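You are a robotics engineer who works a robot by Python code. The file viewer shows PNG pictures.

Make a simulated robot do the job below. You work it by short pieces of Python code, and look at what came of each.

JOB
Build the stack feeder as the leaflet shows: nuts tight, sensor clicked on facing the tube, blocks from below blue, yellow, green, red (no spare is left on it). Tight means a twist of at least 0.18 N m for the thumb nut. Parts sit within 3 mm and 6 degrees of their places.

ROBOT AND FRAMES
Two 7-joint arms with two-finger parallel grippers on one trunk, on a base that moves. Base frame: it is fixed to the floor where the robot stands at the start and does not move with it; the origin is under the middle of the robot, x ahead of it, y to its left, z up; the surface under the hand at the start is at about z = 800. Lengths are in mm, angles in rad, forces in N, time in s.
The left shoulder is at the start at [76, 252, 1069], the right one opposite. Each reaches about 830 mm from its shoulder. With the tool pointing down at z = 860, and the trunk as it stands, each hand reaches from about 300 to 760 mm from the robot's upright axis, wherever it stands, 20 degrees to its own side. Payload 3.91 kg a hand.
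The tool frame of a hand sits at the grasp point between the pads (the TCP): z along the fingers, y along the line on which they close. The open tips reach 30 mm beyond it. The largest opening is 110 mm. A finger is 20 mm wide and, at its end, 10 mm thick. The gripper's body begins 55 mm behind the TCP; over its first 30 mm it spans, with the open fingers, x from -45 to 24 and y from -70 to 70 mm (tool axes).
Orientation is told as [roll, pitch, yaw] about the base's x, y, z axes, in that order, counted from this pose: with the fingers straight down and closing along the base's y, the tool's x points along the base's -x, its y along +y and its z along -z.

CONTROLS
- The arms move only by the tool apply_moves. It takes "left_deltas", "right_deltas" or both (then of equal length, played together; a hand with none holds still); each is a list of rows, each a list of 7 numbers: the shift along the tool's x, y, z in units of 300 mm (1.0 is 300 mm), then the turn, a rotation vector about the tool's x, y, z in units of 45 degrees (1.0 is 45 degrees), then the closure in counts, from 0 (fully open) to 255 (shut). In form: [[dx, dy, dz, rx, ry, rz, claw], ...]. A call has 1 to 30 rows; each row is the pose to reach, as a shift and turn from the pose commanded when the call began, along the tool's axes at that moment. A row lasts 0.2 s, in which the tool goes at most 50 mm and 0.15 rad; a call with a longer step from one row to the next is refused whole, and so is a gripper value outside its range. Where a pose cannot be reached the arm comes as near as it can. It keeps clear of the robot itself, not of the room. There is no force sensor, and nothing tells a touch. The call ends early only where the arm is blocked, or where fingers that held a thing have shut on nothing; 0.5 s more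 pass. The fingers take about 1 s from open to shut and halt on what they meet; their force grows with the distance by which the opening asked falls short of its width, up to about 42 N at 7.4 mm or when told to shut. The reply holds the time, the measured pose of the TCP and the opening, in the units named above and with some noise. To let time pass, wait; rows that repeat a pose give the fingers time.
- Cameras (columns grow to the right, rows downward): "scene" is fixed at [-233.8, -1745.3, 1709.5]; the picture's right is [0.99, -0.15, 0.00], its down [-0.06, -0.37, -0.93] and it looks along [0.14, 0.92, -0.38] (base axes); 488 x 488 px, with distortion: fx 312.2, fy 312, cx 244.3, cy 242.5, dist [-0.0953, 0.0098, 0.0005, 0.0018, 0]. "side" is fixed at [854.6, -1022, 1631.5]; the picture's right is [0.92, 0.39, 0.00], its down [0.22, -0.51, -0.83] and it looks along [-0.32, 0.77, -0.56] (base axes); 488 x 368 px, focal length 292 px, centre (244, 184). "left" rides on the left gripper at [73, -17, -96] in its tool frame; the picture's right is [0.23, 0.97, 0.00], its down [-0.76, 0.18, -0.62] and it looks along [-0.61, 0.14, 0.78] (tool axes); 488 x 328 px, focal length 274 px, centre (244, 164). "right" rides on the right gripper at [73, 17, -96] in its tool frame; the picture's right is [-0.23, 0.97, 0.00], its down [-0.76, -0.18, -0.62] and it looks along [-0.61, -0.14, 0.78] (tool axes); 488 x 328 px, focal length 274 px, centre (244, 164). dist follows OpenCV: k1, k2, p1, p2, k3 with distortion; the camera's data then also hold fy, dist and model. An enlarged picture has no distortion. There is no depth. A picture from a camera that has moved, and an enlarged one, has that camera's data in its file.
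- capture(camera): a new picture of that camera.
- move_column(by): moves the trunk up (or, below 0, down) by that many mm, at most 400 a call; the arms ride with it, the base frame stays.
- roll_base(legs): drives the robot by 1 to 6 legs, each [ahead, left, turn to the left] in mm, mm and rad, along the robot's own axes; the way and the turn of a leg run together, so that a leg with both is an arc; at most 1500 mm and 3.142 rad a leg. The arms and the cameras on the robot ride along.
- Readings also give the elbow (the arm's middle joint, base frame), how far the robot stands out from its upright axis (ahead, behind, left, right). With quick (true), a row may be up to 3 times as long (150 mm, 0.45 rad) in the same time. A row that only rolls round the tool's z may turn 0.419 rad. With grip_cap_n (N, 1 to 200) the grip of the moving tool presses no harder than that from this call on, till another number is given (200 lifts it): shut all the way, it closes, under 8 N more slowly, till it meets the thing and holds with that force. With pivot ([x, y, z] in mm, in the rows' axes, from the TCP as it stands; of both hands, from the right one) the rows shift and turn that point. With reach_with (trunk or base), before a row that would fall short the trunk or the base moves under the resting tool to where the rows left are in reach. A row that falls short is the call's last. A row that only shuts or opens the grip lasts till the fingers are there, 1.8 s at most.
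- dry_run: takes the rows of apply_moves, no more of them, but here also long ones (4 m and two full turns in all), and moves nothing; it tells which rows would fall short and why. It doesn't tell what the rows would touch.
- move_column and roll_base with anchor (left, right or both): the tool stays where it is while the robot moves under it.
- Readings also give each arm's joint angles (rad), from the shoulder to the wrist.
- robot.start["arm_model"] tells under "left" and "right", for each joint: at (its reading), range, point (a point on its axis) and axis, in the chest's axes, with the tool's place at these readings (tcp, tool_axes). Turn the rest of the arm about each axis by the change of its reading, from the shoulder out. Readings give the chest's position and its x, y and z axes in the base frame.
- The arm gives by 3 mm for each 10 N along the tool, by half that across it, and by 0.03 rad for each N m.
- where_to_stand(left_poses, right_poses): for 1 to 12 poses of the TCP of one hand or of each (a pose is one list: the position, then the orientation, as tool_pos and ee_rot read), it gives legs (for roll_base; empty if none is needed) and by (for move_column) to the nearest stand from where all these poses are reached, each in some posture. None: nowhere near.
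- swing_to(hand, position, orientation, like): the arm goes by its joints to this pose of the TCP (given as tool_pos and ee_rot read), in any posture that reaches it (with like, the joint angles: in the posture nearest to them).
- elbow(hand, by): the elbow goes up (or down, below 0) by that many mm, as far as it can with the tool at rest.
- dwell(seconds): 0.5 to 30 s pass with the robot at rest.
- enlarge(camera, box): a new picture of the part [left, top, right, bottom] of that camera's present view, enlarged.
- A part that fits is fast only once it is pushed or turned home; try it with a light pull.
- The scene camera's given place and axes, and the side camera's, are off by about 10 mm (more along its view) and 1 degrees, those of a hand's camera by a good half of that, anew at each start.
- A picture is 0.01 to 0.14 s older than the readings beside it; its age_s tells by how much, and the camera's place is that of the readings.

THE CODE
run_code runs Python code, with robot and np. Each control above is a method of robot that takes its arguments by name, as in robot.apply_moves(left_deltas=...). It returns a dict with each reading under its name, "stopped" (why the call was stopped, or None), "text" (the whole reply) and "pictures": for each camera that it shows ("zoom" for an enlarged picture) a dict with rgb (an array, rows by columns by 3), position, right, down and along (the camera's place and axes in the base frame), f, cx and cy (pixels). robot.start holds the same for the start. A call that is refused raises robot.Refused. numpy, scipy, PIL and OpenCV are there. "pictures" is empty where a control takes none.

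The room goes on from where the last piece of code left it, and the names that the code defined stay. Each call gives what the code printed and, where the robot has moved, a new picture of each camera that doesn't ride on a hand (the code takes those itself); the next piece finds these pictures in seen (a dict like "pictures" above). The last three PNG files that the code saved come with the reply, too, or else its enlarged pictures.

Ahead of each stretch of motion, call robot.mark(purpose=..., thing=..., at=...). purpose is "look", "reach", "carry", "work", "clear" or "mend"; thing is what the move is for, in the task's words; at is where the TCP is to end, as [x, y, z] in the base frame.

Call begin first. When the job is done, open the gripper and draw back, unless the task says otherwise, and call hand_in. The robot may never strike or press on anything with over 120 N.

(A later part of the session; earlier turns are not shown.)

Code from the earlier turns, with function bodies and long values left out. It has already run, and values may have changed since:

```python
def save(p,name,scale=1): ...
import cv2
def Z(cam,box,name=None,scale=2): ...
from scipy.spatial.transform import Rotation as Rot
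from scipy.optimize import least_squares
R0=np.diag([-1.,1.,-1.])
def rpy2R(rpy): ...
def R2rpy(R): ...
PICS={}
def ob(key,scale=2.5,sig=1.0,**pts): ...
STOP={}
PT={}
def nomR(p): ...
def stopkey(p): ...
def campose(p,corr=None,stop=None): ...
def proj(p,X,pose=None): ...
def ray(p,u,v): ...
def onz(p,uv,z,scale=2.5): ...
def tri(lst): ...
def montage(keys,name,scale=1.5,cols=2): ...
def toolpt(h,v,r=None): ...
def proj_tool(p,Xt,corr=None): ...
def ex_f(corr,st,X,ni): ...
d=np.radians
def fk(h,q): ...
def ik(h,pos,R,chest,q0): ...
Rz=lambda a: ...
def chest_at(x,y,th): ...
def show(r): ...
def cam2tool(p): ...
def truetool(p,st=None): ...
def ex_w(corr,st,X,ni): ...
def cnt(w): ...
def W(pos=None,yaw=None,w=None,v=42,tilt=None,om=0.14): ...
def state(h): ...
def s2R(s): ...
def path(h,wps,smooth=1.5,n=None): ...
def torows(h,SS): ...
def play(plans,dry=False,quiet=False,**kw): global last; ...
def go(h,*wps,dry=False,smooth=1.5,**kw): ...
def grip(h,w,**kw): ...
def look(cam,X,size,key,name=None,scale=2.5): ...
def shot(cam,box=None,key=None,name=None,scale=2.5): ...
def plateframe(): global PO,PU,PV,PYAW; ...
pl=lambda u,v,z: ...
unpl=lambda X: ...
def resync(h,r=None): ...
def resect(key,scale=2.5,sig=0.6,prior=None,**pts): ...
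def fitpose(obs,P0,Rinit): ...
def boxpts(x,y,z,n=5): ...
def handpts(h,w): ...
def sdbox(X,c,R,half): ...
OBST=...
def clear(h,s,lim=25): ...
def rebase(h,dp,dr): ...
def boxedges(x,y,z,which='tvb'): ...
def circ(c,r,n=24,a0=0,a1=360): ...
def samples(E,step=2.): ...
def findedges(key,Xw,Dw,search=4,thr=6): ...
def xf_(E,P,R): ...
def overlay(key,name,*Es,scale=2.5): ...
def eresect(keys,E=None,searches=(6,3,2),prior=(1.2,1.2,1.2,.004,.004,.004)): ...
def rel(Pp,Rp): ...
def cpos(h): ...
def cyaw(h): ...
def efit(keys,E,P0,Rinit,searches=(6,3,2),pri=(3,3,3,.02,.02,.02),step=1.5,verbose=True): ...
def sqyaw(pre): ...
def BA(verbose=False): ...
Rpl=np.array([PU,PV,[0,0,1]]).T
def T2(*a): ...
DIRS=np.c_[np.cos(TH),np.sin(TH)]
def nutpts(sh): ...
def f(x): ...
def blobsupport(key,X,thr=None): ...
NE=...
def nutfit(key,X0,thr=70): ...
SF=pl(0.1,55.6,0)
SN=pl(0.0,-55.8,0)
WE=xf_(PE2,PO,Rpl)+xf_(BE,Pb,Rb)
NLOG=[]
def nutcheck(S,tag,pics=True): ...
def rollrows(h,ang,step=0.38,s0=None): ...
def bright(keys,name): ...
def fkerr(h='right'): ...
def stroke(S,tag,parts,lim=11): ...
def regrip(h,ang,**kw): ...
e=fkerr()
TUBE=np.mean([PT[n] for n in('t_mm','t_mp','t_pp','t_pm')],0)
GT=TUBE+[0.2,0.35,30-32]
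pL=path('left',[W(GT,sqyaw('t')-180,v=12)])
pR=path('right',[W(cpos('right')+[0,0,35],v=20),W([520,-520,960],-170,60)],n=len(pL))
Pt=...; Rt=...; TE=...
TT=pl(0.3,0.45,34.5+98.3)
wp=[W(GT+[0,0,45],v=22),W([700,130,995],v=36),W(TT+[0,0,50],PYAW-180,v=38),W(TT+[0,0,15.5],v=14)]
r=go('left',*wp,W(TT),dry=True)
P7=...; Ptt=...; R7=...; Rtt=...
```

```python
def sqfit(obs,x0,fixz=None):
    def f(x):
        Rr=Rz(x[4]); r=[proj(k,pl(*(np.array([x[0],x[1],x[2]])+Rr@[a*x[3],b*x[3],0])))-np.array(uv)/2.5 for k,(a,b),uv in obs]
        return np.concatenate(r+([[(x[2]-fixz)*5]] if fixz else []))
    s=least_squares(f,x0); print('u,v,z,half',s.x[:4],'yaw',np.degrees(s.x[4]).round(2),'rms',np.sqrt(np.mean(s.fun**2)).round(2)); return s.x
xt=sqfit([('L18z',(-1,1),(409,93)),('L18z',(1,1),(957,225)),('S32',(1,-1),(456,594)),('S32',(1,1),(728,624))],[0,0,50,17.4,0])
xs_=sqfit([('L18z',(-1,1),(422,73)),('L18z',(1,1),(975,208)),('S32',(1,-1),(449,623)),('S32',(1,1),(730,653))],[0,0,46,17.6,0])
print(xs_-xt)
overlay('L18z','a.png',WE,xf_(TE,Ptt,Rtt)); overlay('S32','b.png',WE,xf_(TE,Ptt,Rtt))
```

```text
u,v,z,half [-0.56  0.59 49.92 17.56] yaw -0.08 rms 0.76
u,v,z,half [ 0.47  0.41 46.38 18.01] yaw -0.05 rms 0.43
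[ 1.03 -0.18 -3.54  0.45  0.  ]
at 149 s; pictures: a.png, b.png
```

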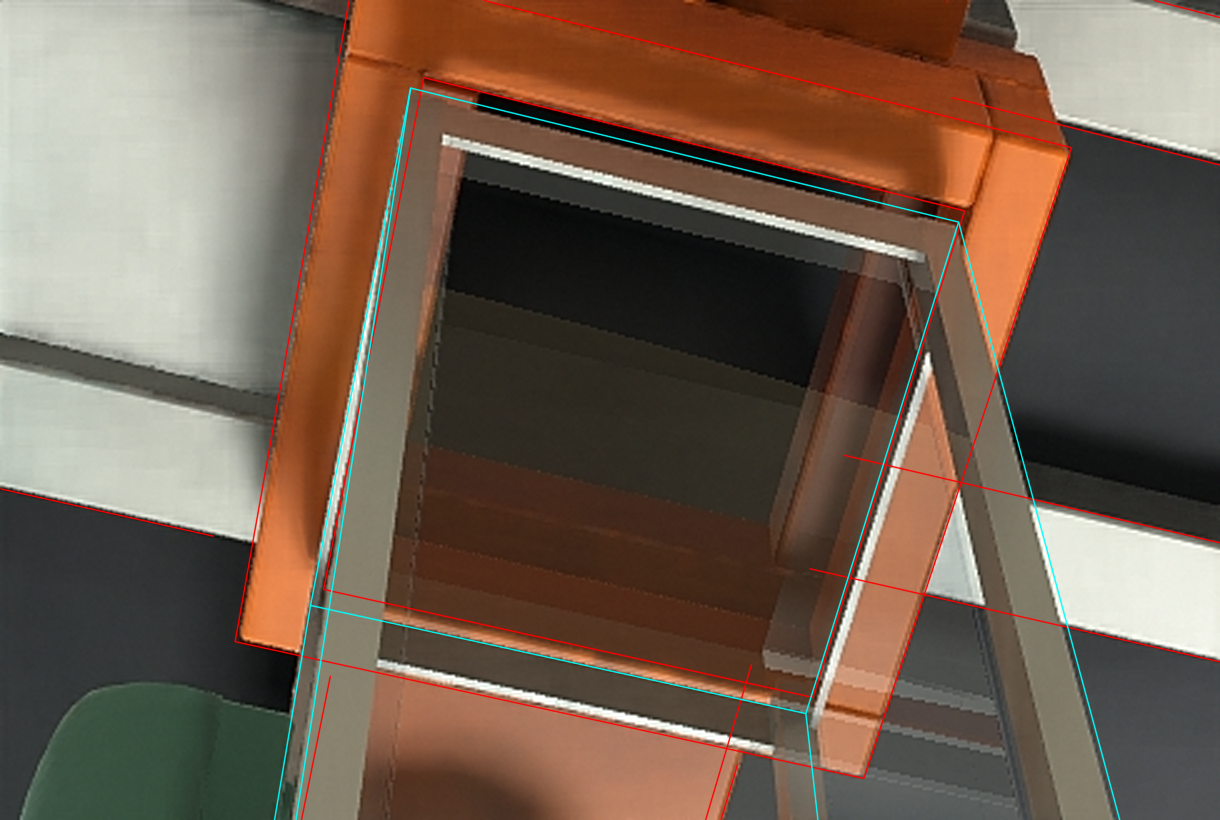

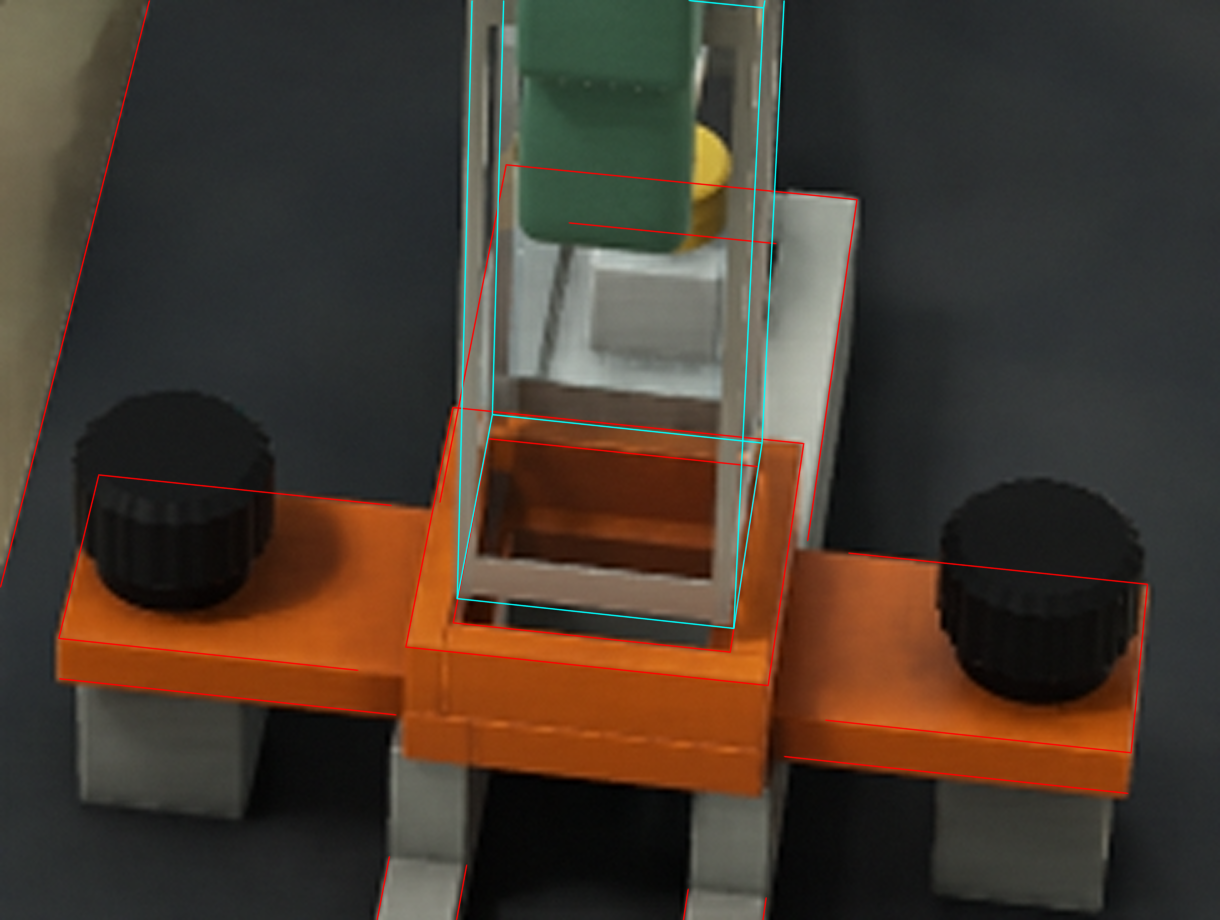

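```python
P0=cpos('left'); dl=PU*1.0-PV*0.05
go('left',W(P0+dl+[0,0,-1.2],v=2.5),W(P0+dl+[0,0,-7],v=3))
shot('left',None,'L19'); eresect(['L19'],WE,prior=(1.2,1.2,3,.005,.005,.005)); e=truetool('L19')[0]-cpos('left')
if e[2]<0.9:
    go('left',W(P0+dl+[0,0,-16],v=4))
shot('left',None,'L20'); eresect(['L20'],WE,prior=(1.2,1.2,3,.005,.005,.005))
P,R=truetool('L20'); Ptt=P+R@R7.T@(Pt-P7); Rtt=R@R7.T@Rt; print(unpl(Ptt),np.degrees(Rot.from_matrix(Rtt@Rz(d(PYAW)).T).as_rotvec()))
look('left',pl(0,0,48),110,'L20z','a.png'); look('side',pl(0,0,60),40,'S33','b.png'); overlay('L20','c.png',WE,xf_(TE,Ptt,Rtt))
```

```text
left t 150.1 rows 5 cmd [ 560.13 -205.91  952.21] -165.56 err [-0.43 -0.49  1.19] [ 0.47  2.19 -1.46] w 34.5 q [2.248, 0.094, -1.504, 1.693, 1.71, -1.634, -1.143] chest [204.1, -102.0, 1085.7]
eresect ['L19'] tool-cmd [0.47 0.71 0.34] [ 2.88  4.07 -0.16] n 594 med 0.18391011188487036
left t 151.2 rows 4 cmd [ 560.13 -205.91  943.21] -165.56 err [-0.13 -1.09  0.79] [ 0.47  2.19 -1.46] w 34.5 q [2.234, 0.094, -1.515, 1.696, 1.695, -1.623, -1.143] chest [204.0, -102.0, 1085.7]
eresect ['L20'] tool-cmd [0.55 0.6  0.69] [1.93 3.61 0.4 ] n 600 med 0.19345823490268696
[ 0.85  0.48 34.71] [0.11 0.21 0.02]
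at 151 s; pictures: scene, side, a.png, b.png, c.png
```

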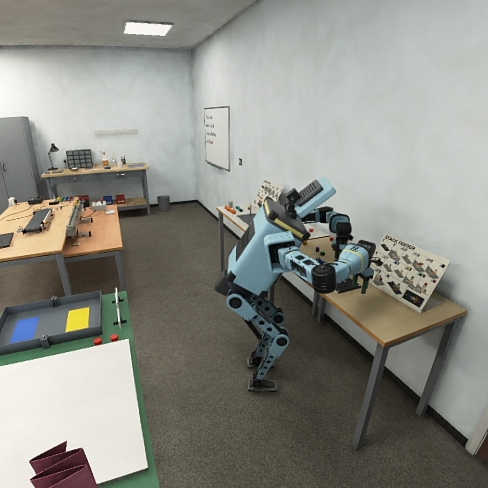

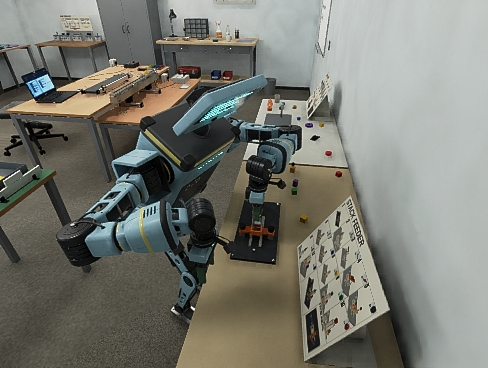

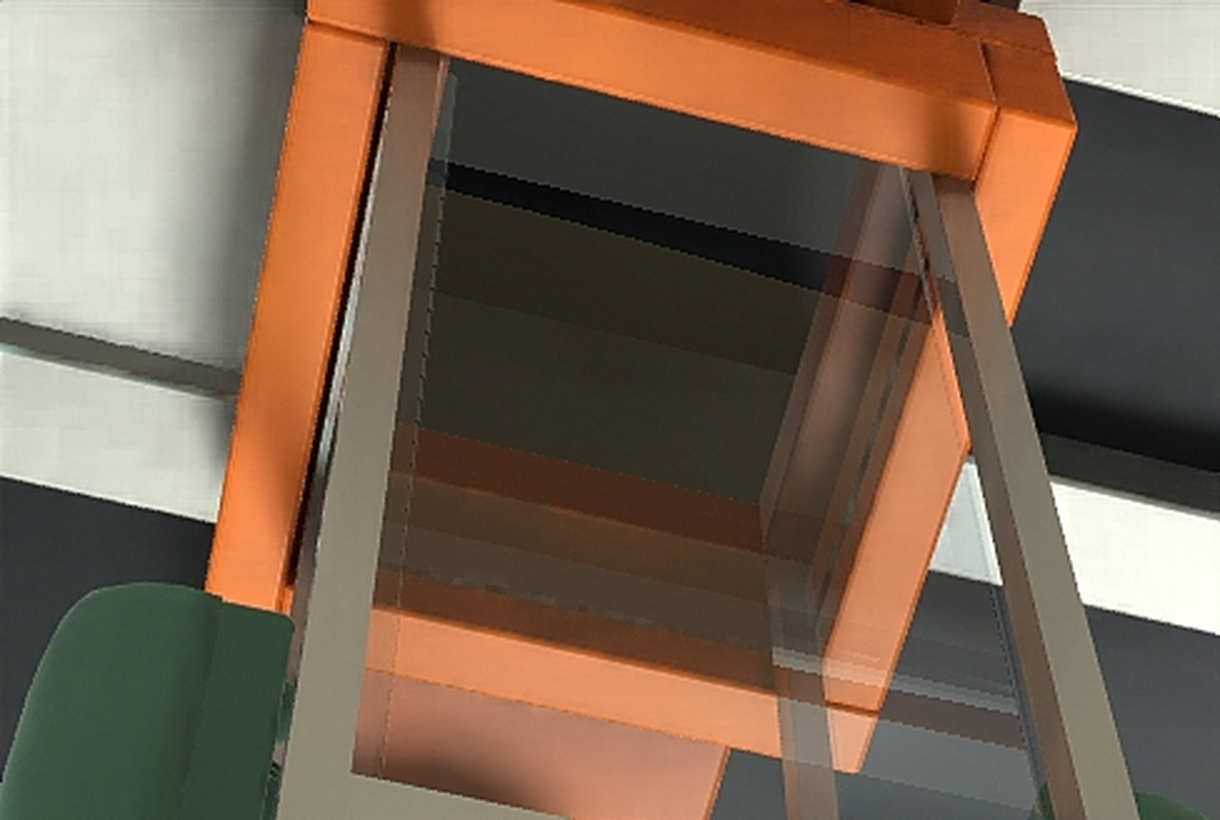

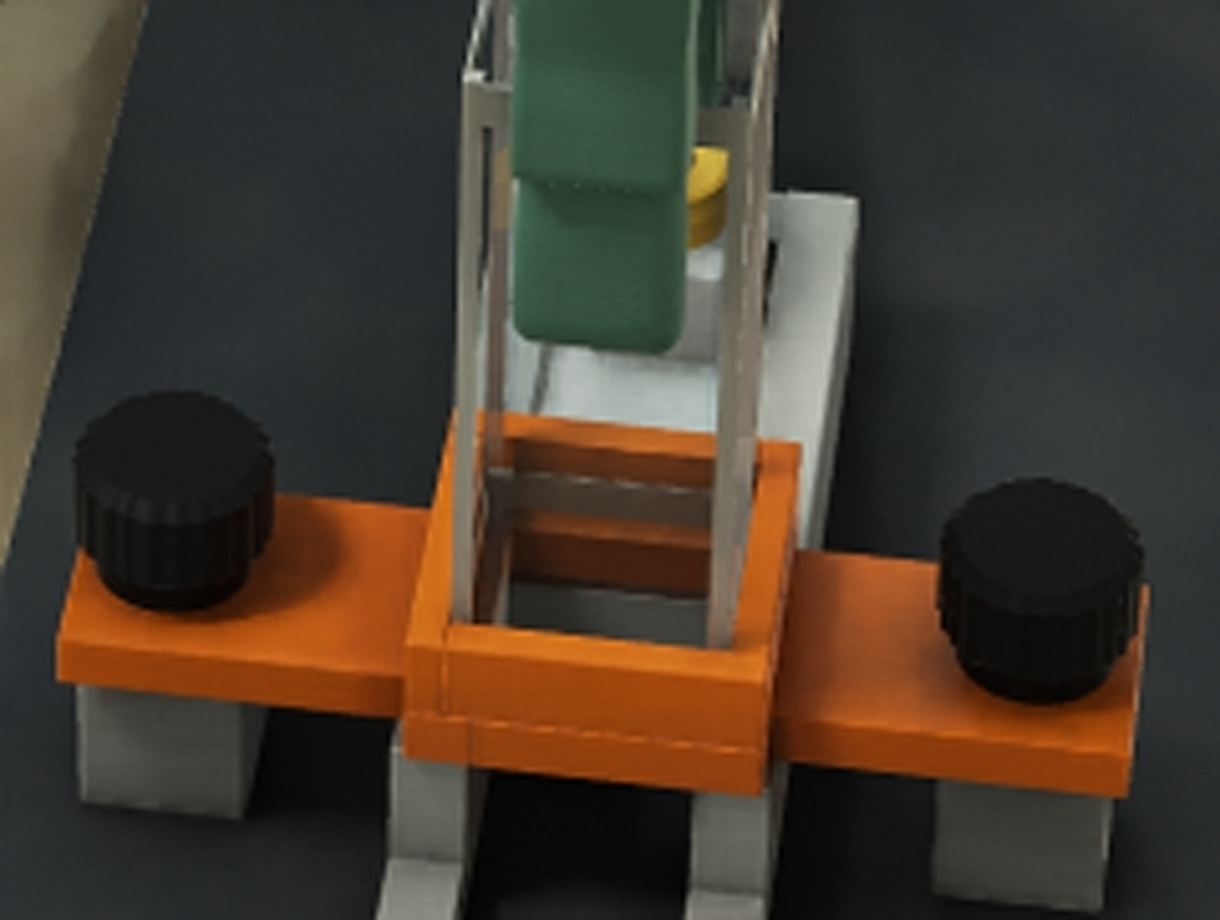

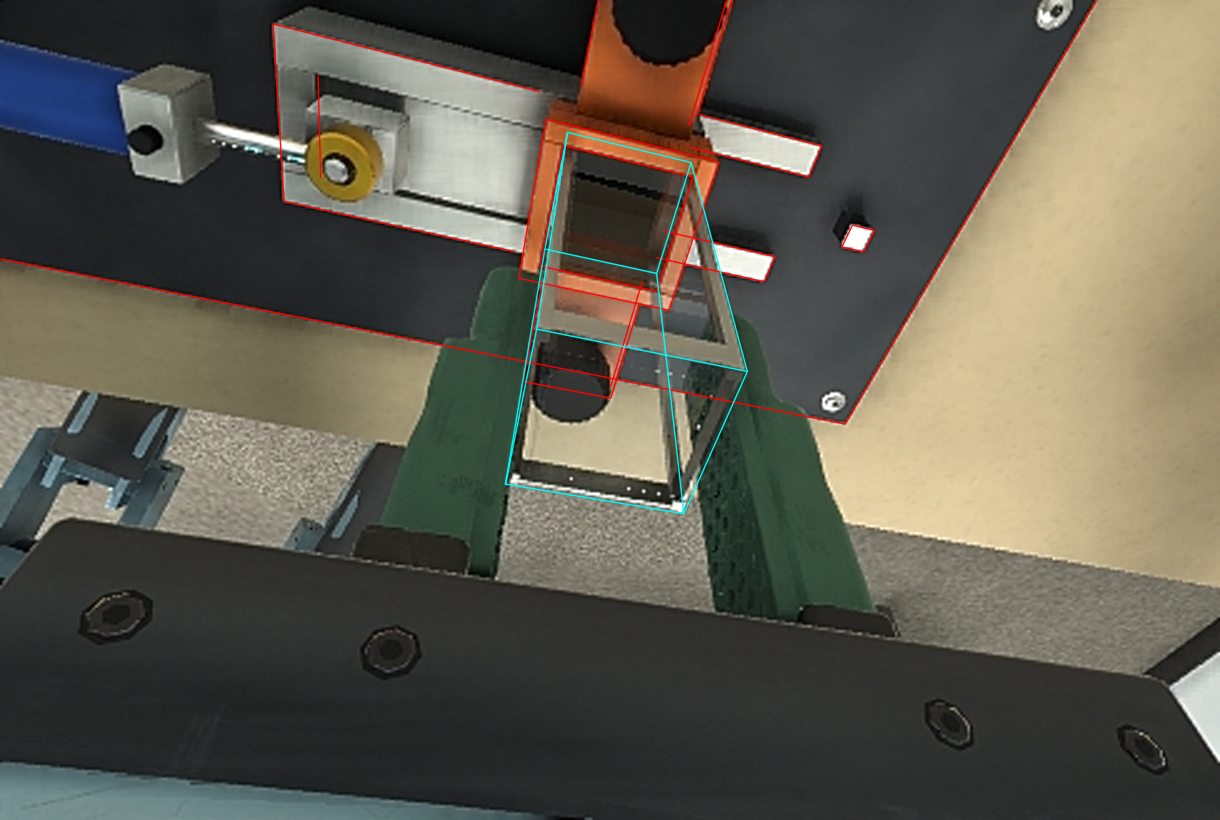

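```python
robot.mark(purpose='work',thing='tube',at=(cpos('left')-[0,0,3]).tolist())
go('left',W(cpos('left')-[0,0,3],v=3),smooth=0.9)
shot('left',None,'L21'); STOP[stopkey(PICS['L21'])]=np.array([.5,.6,3,0,0,0]); eresect(['L21'],WE,prior=(1.2,1.2,4,.005,.005,.005))
P,R=truetool('L21'); Ptt=P+R@R7.T@(Pt-P7); Rtt=R@R7.T@Rt; print(unpl(Ptt))
robot.mark(purpose='clear',thing='tube',at=(cpos('left')+[0,0,55]).tolist())
grip('left',50)
shot('left',None,'L22'); STOP[stopkey(PICS['L22'])]=np.zeros(6); eresect(['L22'],WE)
Ptt=pl(.5,.45,34.7); Rtt=Rz(d(PYAW))
overlay('L22','a.png',WE,xf_(TE,Ptt,Rtt))
shot('scene',[380,340,488,470],'Cw','b.png',2); shot('side',[300,60,400,200],'Sw','c.png',2.5)
for n in ('b','y','g','rd','p'): print(n,np.mean([PT[n+s] for s in('_mm','_mp','_pp','_pm')],0),sqyaw(n))
```

```text
left t 152.0 rows 2 cmd [ 560.13 -205.91  940.21] -165.56 err [-0.43 -0.69  3.39] [-1.44 -2.43 -1.46] w 34.5 q [2.232, 0.096, -1.515, 1.702, 1.689, -1.621, -1.14] chest [203.9, -101.9, 1085.8]
eresect ['L21'] tool-cmd [0.37 0.96 3.32] [-0.15  0.78  0.36] n 604 med 0.2040541659202919
[ 0.72  0.62 34.35]
left t 152.8 rows 1 cmd [ 560.13 -205.91  940.21] -165.56 err [ 0.37 -1.79  0.69] [-1.44 -2.43 -1.46] w 50.5 q [2.229, 0.096, -1.52, 1.703, 1.686, -1.618, -1.138] chest [204.0, -101.9, 1085.7]
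eresect ['L22'] tool-cmd [0.17 0.81 0.11] [0.79 0.38 0.3 ] n 604 med 0.20158869774997062
b [849.12  58.29 824.12] -33.47862576582308
y [708.17 -27.99 824.14] -17.47548956298479
g [617.19 156.32 824.12] 21.399201335327867
rd [793.26 407.94 824.11] 46.32671232755285
p [604.59 224.29 833.36] -9.574199809575836
at 153 s; pictures: scene, side, a.png, b.png, c.png
```

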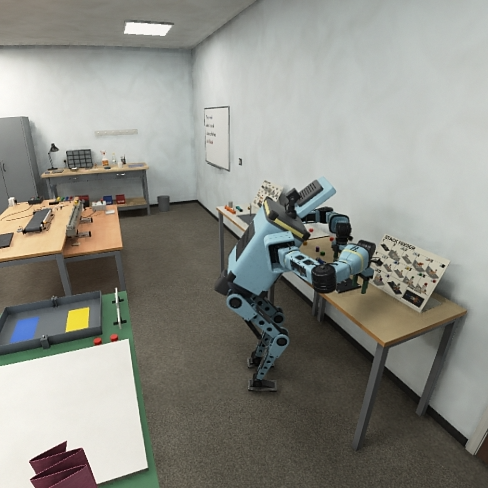

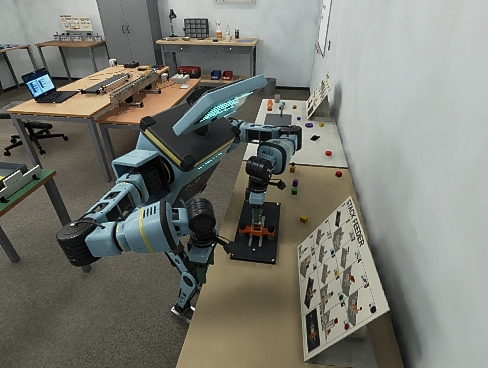

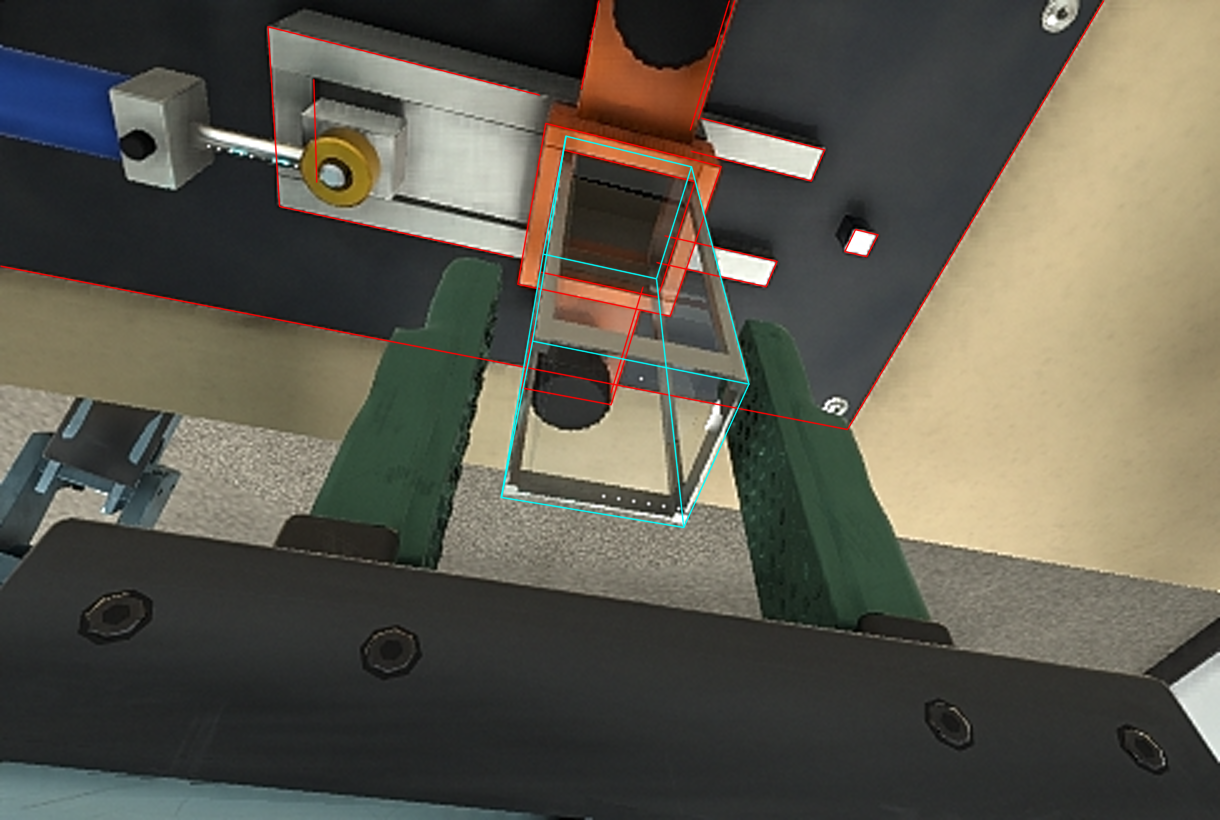

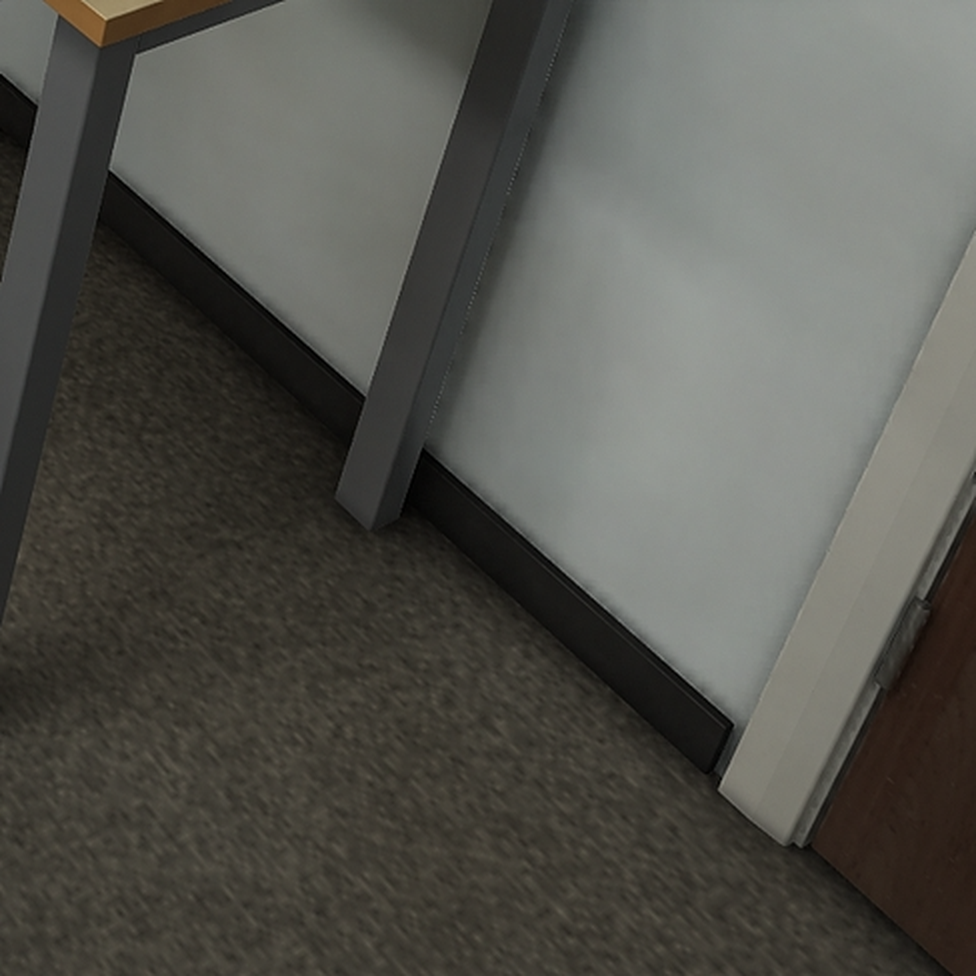

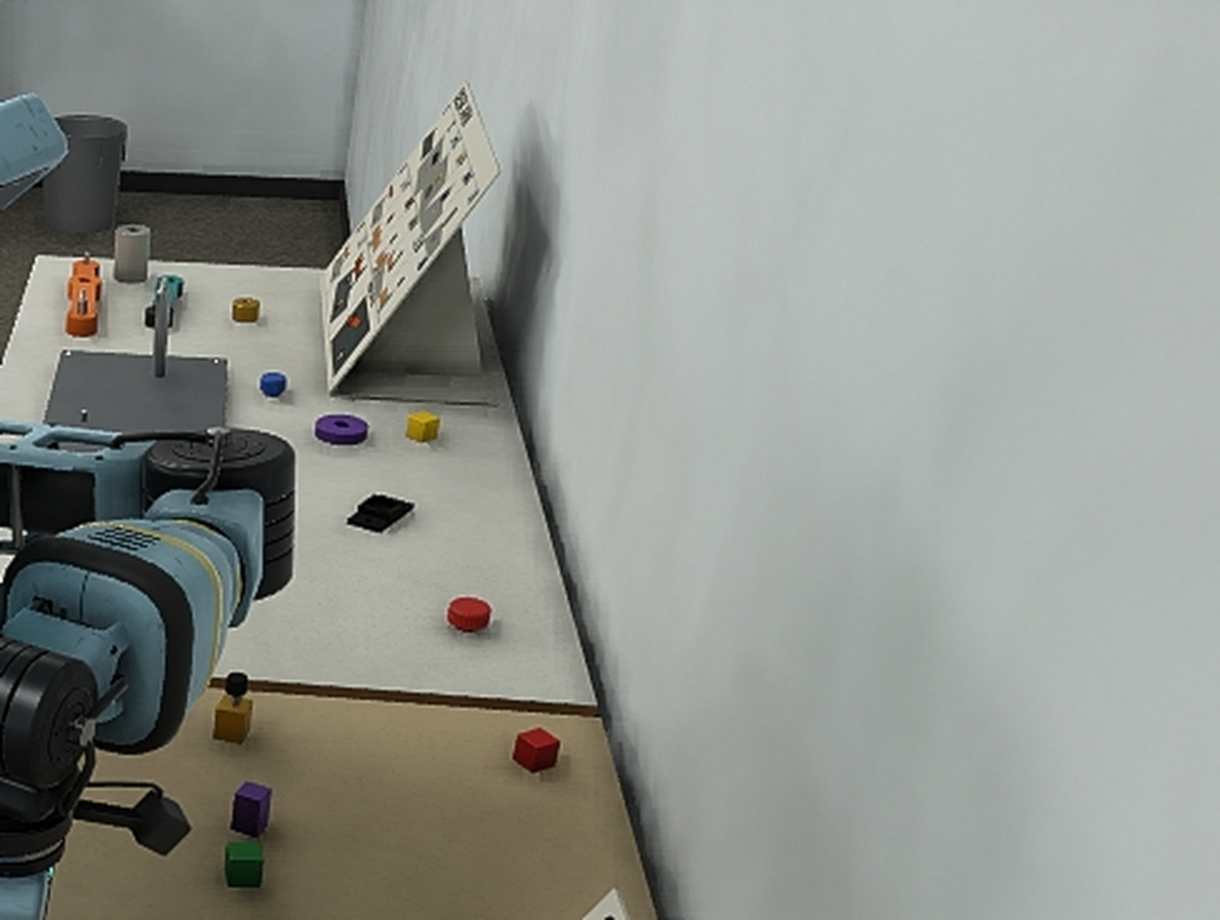

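```python
for q in ((708,773),(720,779),(410,510),(100,228)): print(unpl(onz('Cw',q,0,2)))
print('table back',unpl(onz('S1',(1170,265),799)),unpl(onz('Sw',(657,915),799)))
BL={n:np.mean([PT[n+s] for s in('_mm','_mp','_pp','_pm')],0) for n in ('b','y','g','rd','p')}
print({n:unpl(v) for n,v in BL.items()})
OBST['wall']=(pl(0,460+100,0),Rpl,np.array([2000,100,1000]))
OBST['tube']=(pl(.5,.45,85),Rpl,np.array([17.6,17.6,50.5]))
rebase('left',[0.3,0.6,0],[0.5,0.8,0])
def cubeE(): return boxedges((-12.3,12.3),(-12.3,12.3),(-24.8,0))
def reachblock(n,yaw,thing,rise):
    G=BL[n]+[0,0,30-12]; P0=cpos('left'); top=P0+[0,0,rise]
    mid=top+(G-top)*0.3; mid[2]=top[2]
    wp=[W(top,v=22),W(mid,cyaw('left')+(yaw-cyaw('left'))*.3,42),W(G+[0,0,48],yaw,tilt=[0,0]),W(G,v=18)]
    SS=path('left',wp)
    for q in SS:
        c=[x for x in clear('left',q,20) if x[1] in('leaf','wall','tube')]
        if c: print(q[:3],c)
    r=play({'left':SS},dry=True)
    if 'every row' not in r['text']: return
    robot.mark(purpose='reach',thing=thing,at=G.tolist()); play({'left':SS})
    shot('left',[164,70,324,178],'Lg'+n); overlay('Lg'+n,'a.png',[],xf_(cubeE(),BL[n],Rz(d(yaw))))
reachblock('b',sqyaw('b'),'blue block',58)
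look('side',pl(0,0,85),62,'S34'); overlay('S34','b.png',WE,xf_(TE,Ptt,Rtt))
```

```text
[ 785.22  449.81 -810.91]
[ 792.26  454.02 -810.91]
[ 519.17  440.76 -810.91]
[ 143.95  437.7  -810.91]
table back [-619.55  445.01  -11.91] [-336.04  444.66  -11.91]
{'b': array([-182.47,  346.15,   13.21]), 'y': array([-134.07,  188.14,   13.23]), 'g': array([-335.26,  145.99,   13.21]), 'rd': array([-535.01,  379.26,   13.19]), 'p': array([-404.22,  150.75,   22.45])}
[ 560.43 -205.31  947.29] [('fing', 'tube', 7.1)]
[ 560.43 -205.31  966.37] [('fing', 'tube', 7.1)]
[ 560.96 -204.82  987.03] [('fing', 'tube', 12.8)]
24 rows; dry: every row is in reach
left t 157.9 rows 24 cmd [849.12  58.29 842.12] -33.48 err [ 2.48 -0.59  0.18] [0.27 2.22 2.31] w 41.3 q [2.098, 0.428, -1.684, 0.909, 1.632, -1.461, 0.037] chest [204.3, -102.1, 1085.0]
at 158 s; pictures: scene, side, a.png, b.png
```

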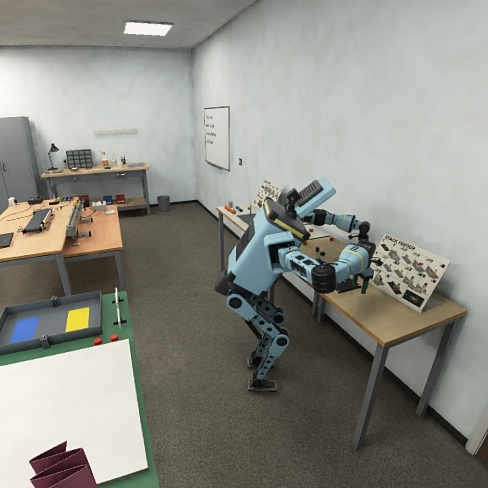

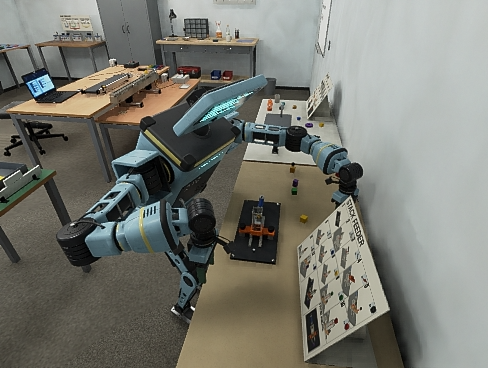

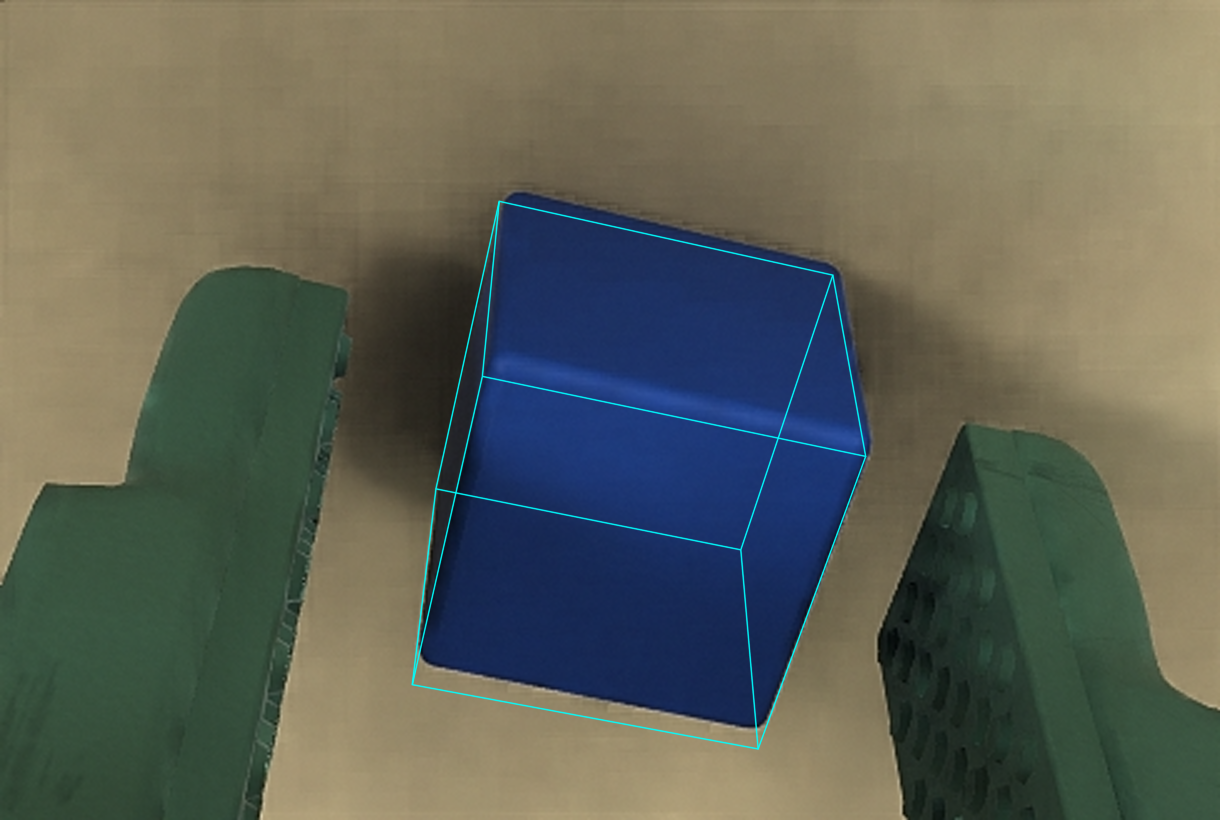

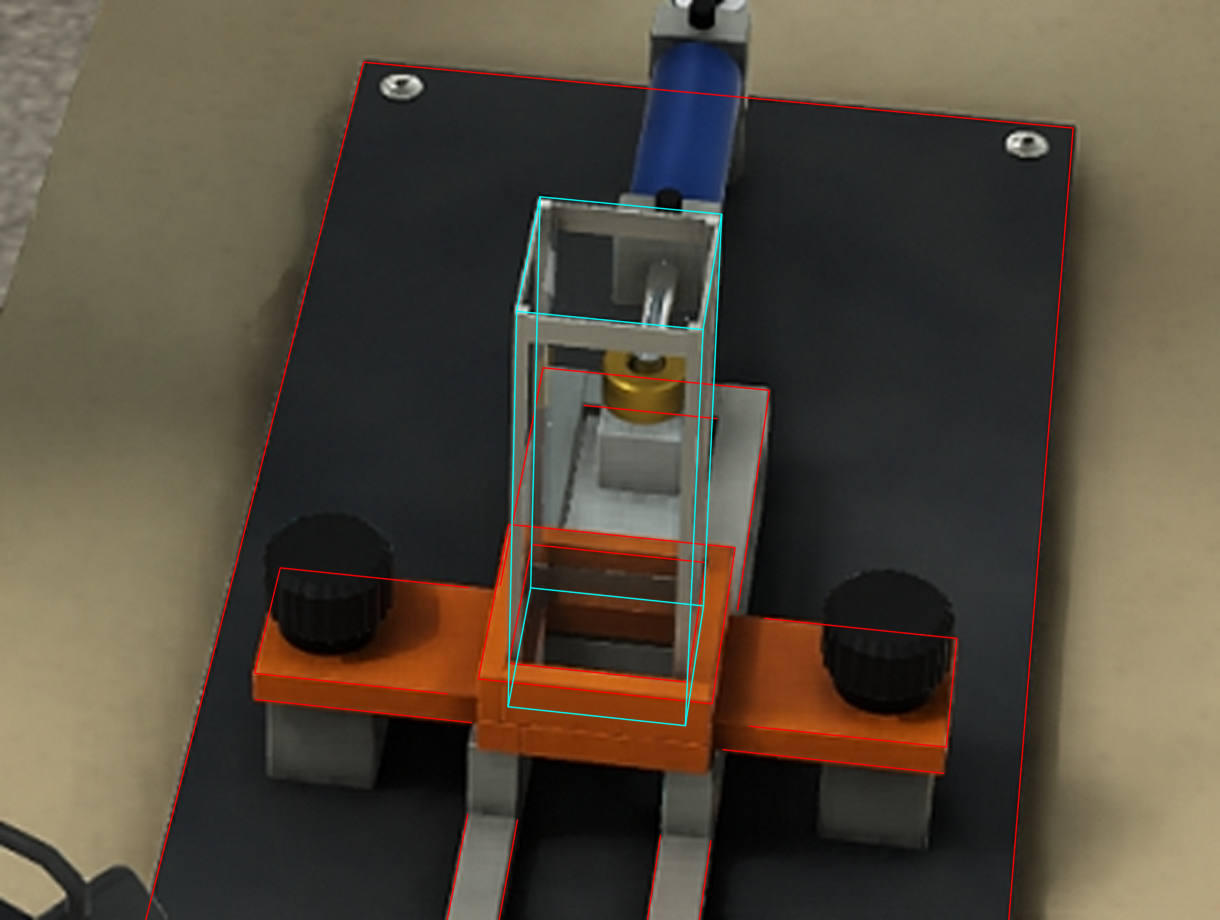

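```python
def colmask(im,n):
    r,g,b=[im[...,i].astype(float) for i in range(3)]
    return {'b':(b>1.35*r+4)&(b>1.2*g),'y':(b<0.33*r)&(g>0.55*r),'g':(g>2.3*r)&(g>1.9*b),'rd':(r>2.2*g)&(r>40),'p':(b>1.25*g)&(r>1.08*g)&(b>25)}[n]
def blockfit(key,n,C,yaw,half=(12.5,12.5,12.5),rr=0.9):
    im=cv2.resize(cv2.GaussianBlur(PICS[key]['rgb'],(0,0),.7),None,fx=2,fy=2,interpolation=cv2.INTER_LINEAR)
    m=cv2.morphologyEx(colmask(im,n).astype(np.uint8),cv2.MORPH_OPEN,np.ones((7,7),np.uint8)); _,lab=cv2.connectedComponents(m); uv=(proj(key,C)*2).astype(int)
    ys,xs=np.nonzero(lab==lab[uv[1],uv[0]]); h=((np.c_[xs,ys]+.5)/2@DIRS.T).max(0)
    V=np.array([[a,b,c] for a in(-1,1) for b in(-1,1) for c in(-1,1)])*(np.array(half)-rr)
    s=least_squares(lambda x:(proj(key,C+[x[0],x[1],0]+V@Rz(d(yaw+x[2])).T)@DIRS.T).max(0)+x[3]-h,[0,0,0,4],loss='soft_l1')
    P,R=truetool(key); X=C+[s.x[0],s.x[1],0]; off=R.T@(X-P); print('blockfit',s.x,'res',np.abs(s.fun).mean().round(2),'in tool',off); return off,s.x,np.abs(s.fun).mean()
TOPZ=135.2; TUBEC=np.array([0.5,0.3])
def carryblock(n,off,thing,yaw=None,via=None):
    global HOFF
    yaw=PYAW-90 if yaw is None else yaw
    grip('left',0); HOFF=np.array([off[0],0,off[2]]); G=cpos('left')
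    T=pl(*TUBEC,TOPZ+12.5)-Rz(d(yaw))@R0@HOFF
    pre=T+(G-T)*0.22; pre[2]=T[2]+25
    wp=[W(G+[0,0,40],v=22),W(pre,yaw+(cyaw('left')-yaw)*.15),W(T+[0,0,22],yaw,tilt=[0,0],v=30),W(T+[0,0,4],v=12)]
    r=go('left',*wp,dry=True)
    if 'every row' not in r['text']: return
    robot.mark(purpose='carry',thing=thing,at=(T-[0,0,10]).tolist()); go('left',*wp)
    return hovercheck(n)
def hovercheck(n):
    k='Lh'+n; shot('left',None,k); eresect([k],WE); P,R=truetool(k); X=P+R@HOFF; q=unpl(X); print('block centre',q,'gap',q[2]-12.5-TOPZ)
    shot('left',[154,55,334,176],k+'z'); look('side',pl(0,0,135),45,k+'S')
    E=xf_(boxedges((-12.4,12.4),(-12.4,12.4),(-12.4,12.4)),X,R)
    overlay(k+'z','a.png',xf_(TE,Ptt,Rtt),E); overlay(k+'S','b.png',xf_(TE,Ptt,Rtt),E); return q
off,x,res=blockfit('Lgb','b',BL['b']-[0,0,12.5],sqyaw('b'))
assert res<1.2 and np.abs(off[:2]).max()<3
q=carryblock('b',off,'blue block')
```

```text
blockfit [-0.92  0.91 -0.91  2.57] res 0.48 in tool [ 1.27  0.26 30.5 ]
left t 158.9 rows 1 cmd [849.12  58.29 842.12] -33.48 err [ 2.48 -0.49  0.28] [0.27 2.22 2.31] w 23.8 q [2.098, 0.429, -1.684, 0.909, 1.63, -1.461, 0.037] chest [204.2, -102.1, 1085.0]
16 rows; dry: every row is in reach
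left t 162.4 rows 16 cmd [ 560.15 -206.39  993.11] -75.56 err [ 0.25 -2.11  1.29] [-3.38 -2.93 -0.25] w 23.7 q [2.368, 0.087, -1.511, 1.655, 1.82, -1.627, 0.405] chest [204.1, -102.0, 1085.3]
eresect ['Lhb'] tool-cmd [ 0.52 -0.56 -0.07] [-5.14  3.01  4.2 ] n 441 med 0.19972999828883561
block centre [  1.3    0.53 151.62] gap 3.921869518417168
at 162 s; pictures: scene, side, a.png, b.png
```

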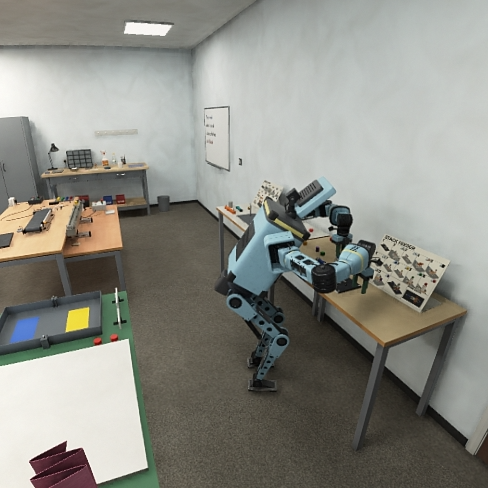

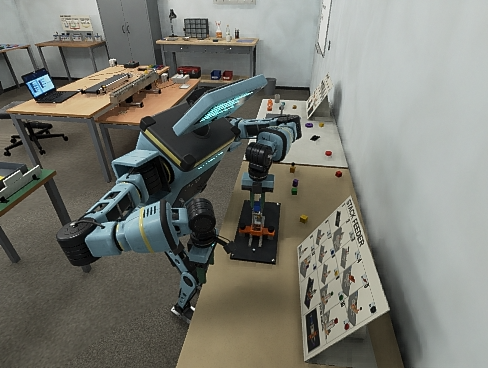

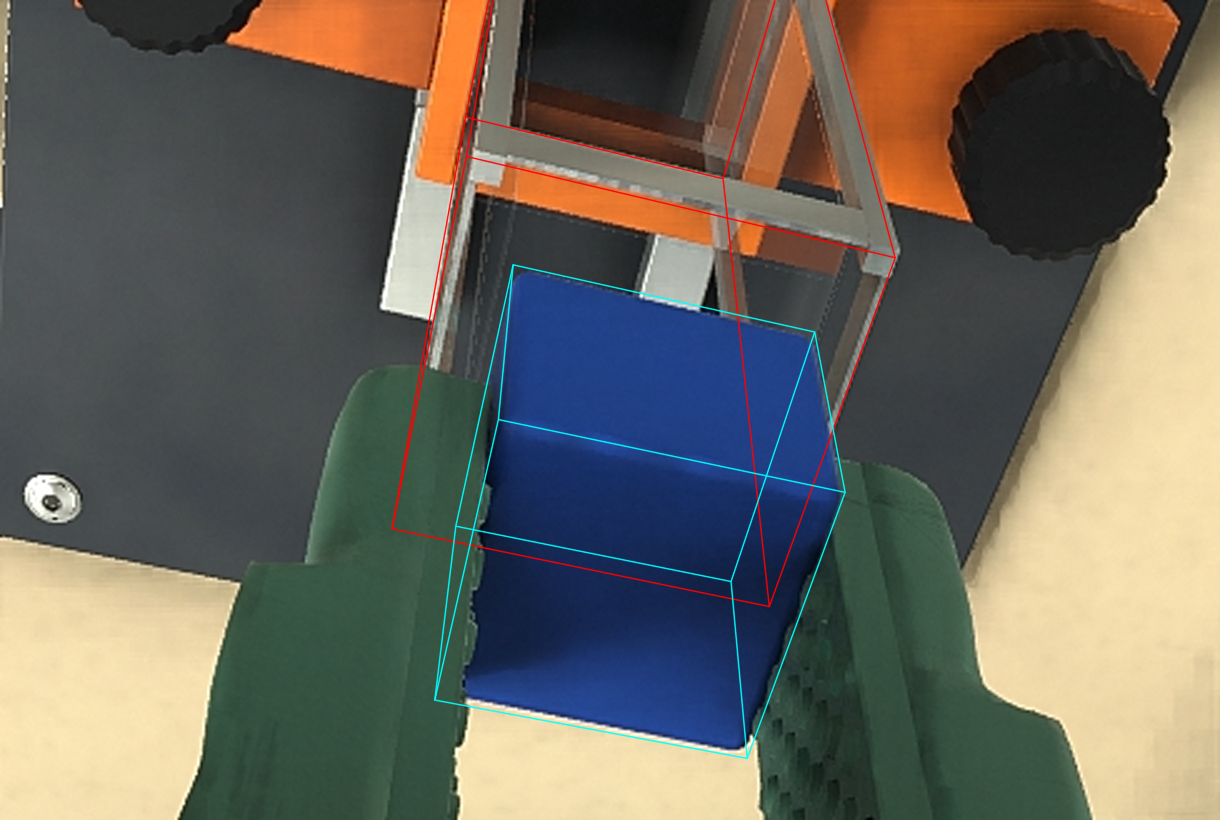

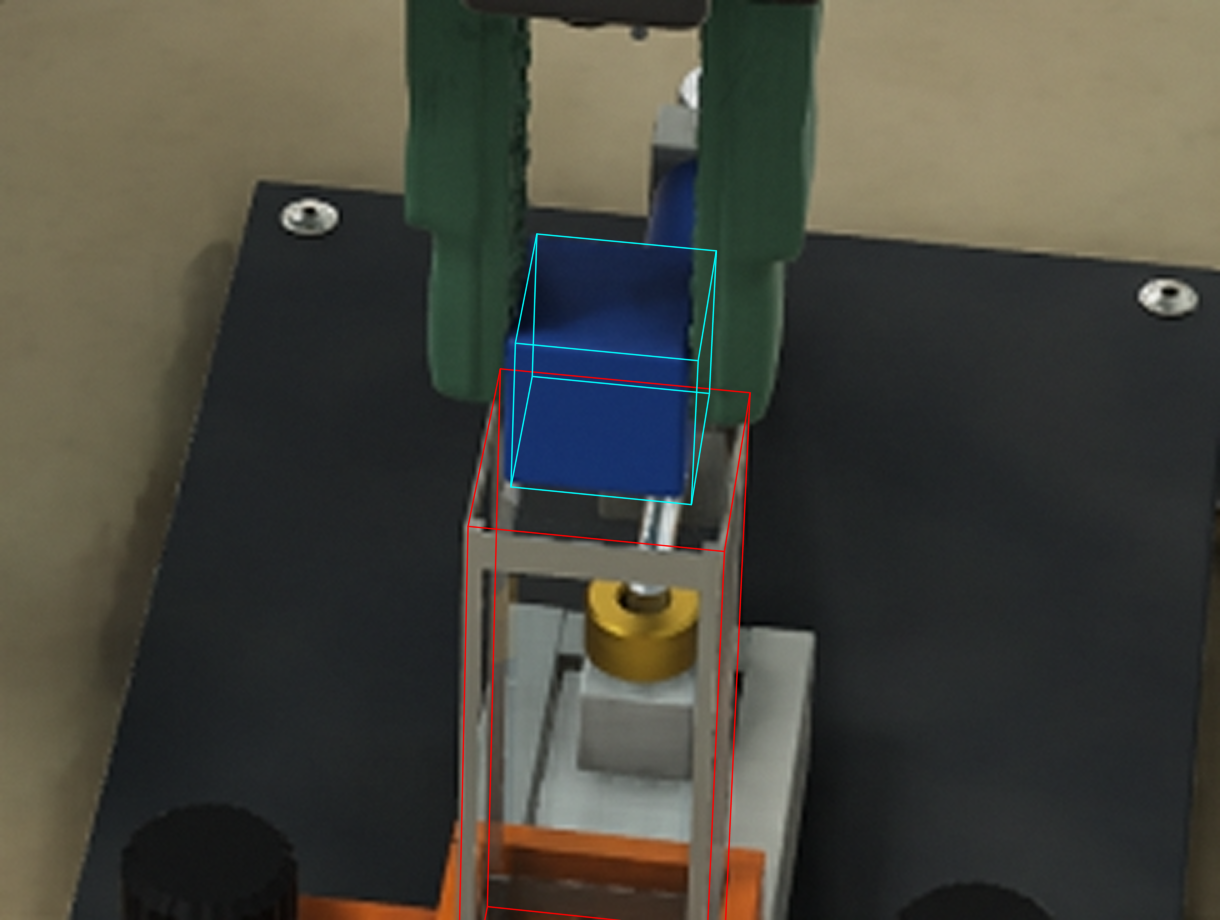

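```python
def dropblock(n,du,dv,thing,dz=15):
    P0=cpos('left'); dl=PU*du+PV*dv
    go('left',W(P0+dl+[0,0,-2],v=4),W(P0+dl+[0,0,-dz],v=6))
    shot('left',None,'Li'+n); eresect(['Li'+n],WE,prior=(1.2,1.2,3,.005,.005,.005)); P,R=truetool('Li'+n); print('block',unpl(P+R@HOFF))
    a=colmask(PICS['Li'+n]['rgb'][85:175,205:285],n); b=colmask(PICS['Lh'+n]['rgb'][85:175,205:285],n); chg=(a^b).sum()/b.sum(); print('in-hand change',chg)
    if (P-cpos('left'))[2]>1.5 or chg>0.12:
        save(PICS['Li'+n],'a.png',2.5); look('side',pl(0,0,135),45,None,'b.png'); return False
    robot.mark(purpose='clear',thing=thing,at=(cpos('left')+[0,0,15]).tolist())
    grip('left',38)
    shot('left',[130,0,370,161],'Ld'+n,'a.png'); look('side',pl(0,0,65),62,'Sd'+n,'b.png'); return True
dropblock('b',-0.9,0.4,'blue block')
```

```text
left t 163.9 rows 5 cmd [ 560.31 -205.41  978.11] -75.56 err [-0.51 -0.69 -0.11] [-1.44 -2.44  1.74] w 23.7 q [2.342, 0.094, -1.529, 1.677, 1.794, -1.607, 0.415] chest [204.1, -102.1, 1085.3]
eresect ['Lib'] tool-cmd [ 0.43  0.18 -0.52] [-2.73  3.89  5.74] n 457 med 0.2115785320686304
block [ -0.41   1.02 136.17]
in-hand change 0.03800786369593709
left t 164.4 rows 1 cmd [ 560.31 -205.41  978.11] -75.56 err [-0.21 -0.69 -0.21] [-1.44 -2.44  1.74] w 37.7 q [2.342, 0.094, -1.529, 1.677, 1.794, -1.607, 0.415] chest [204.2, -102.1, 1085.3]
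at 164 s; pictures: scene, side, a.png, b.png
```

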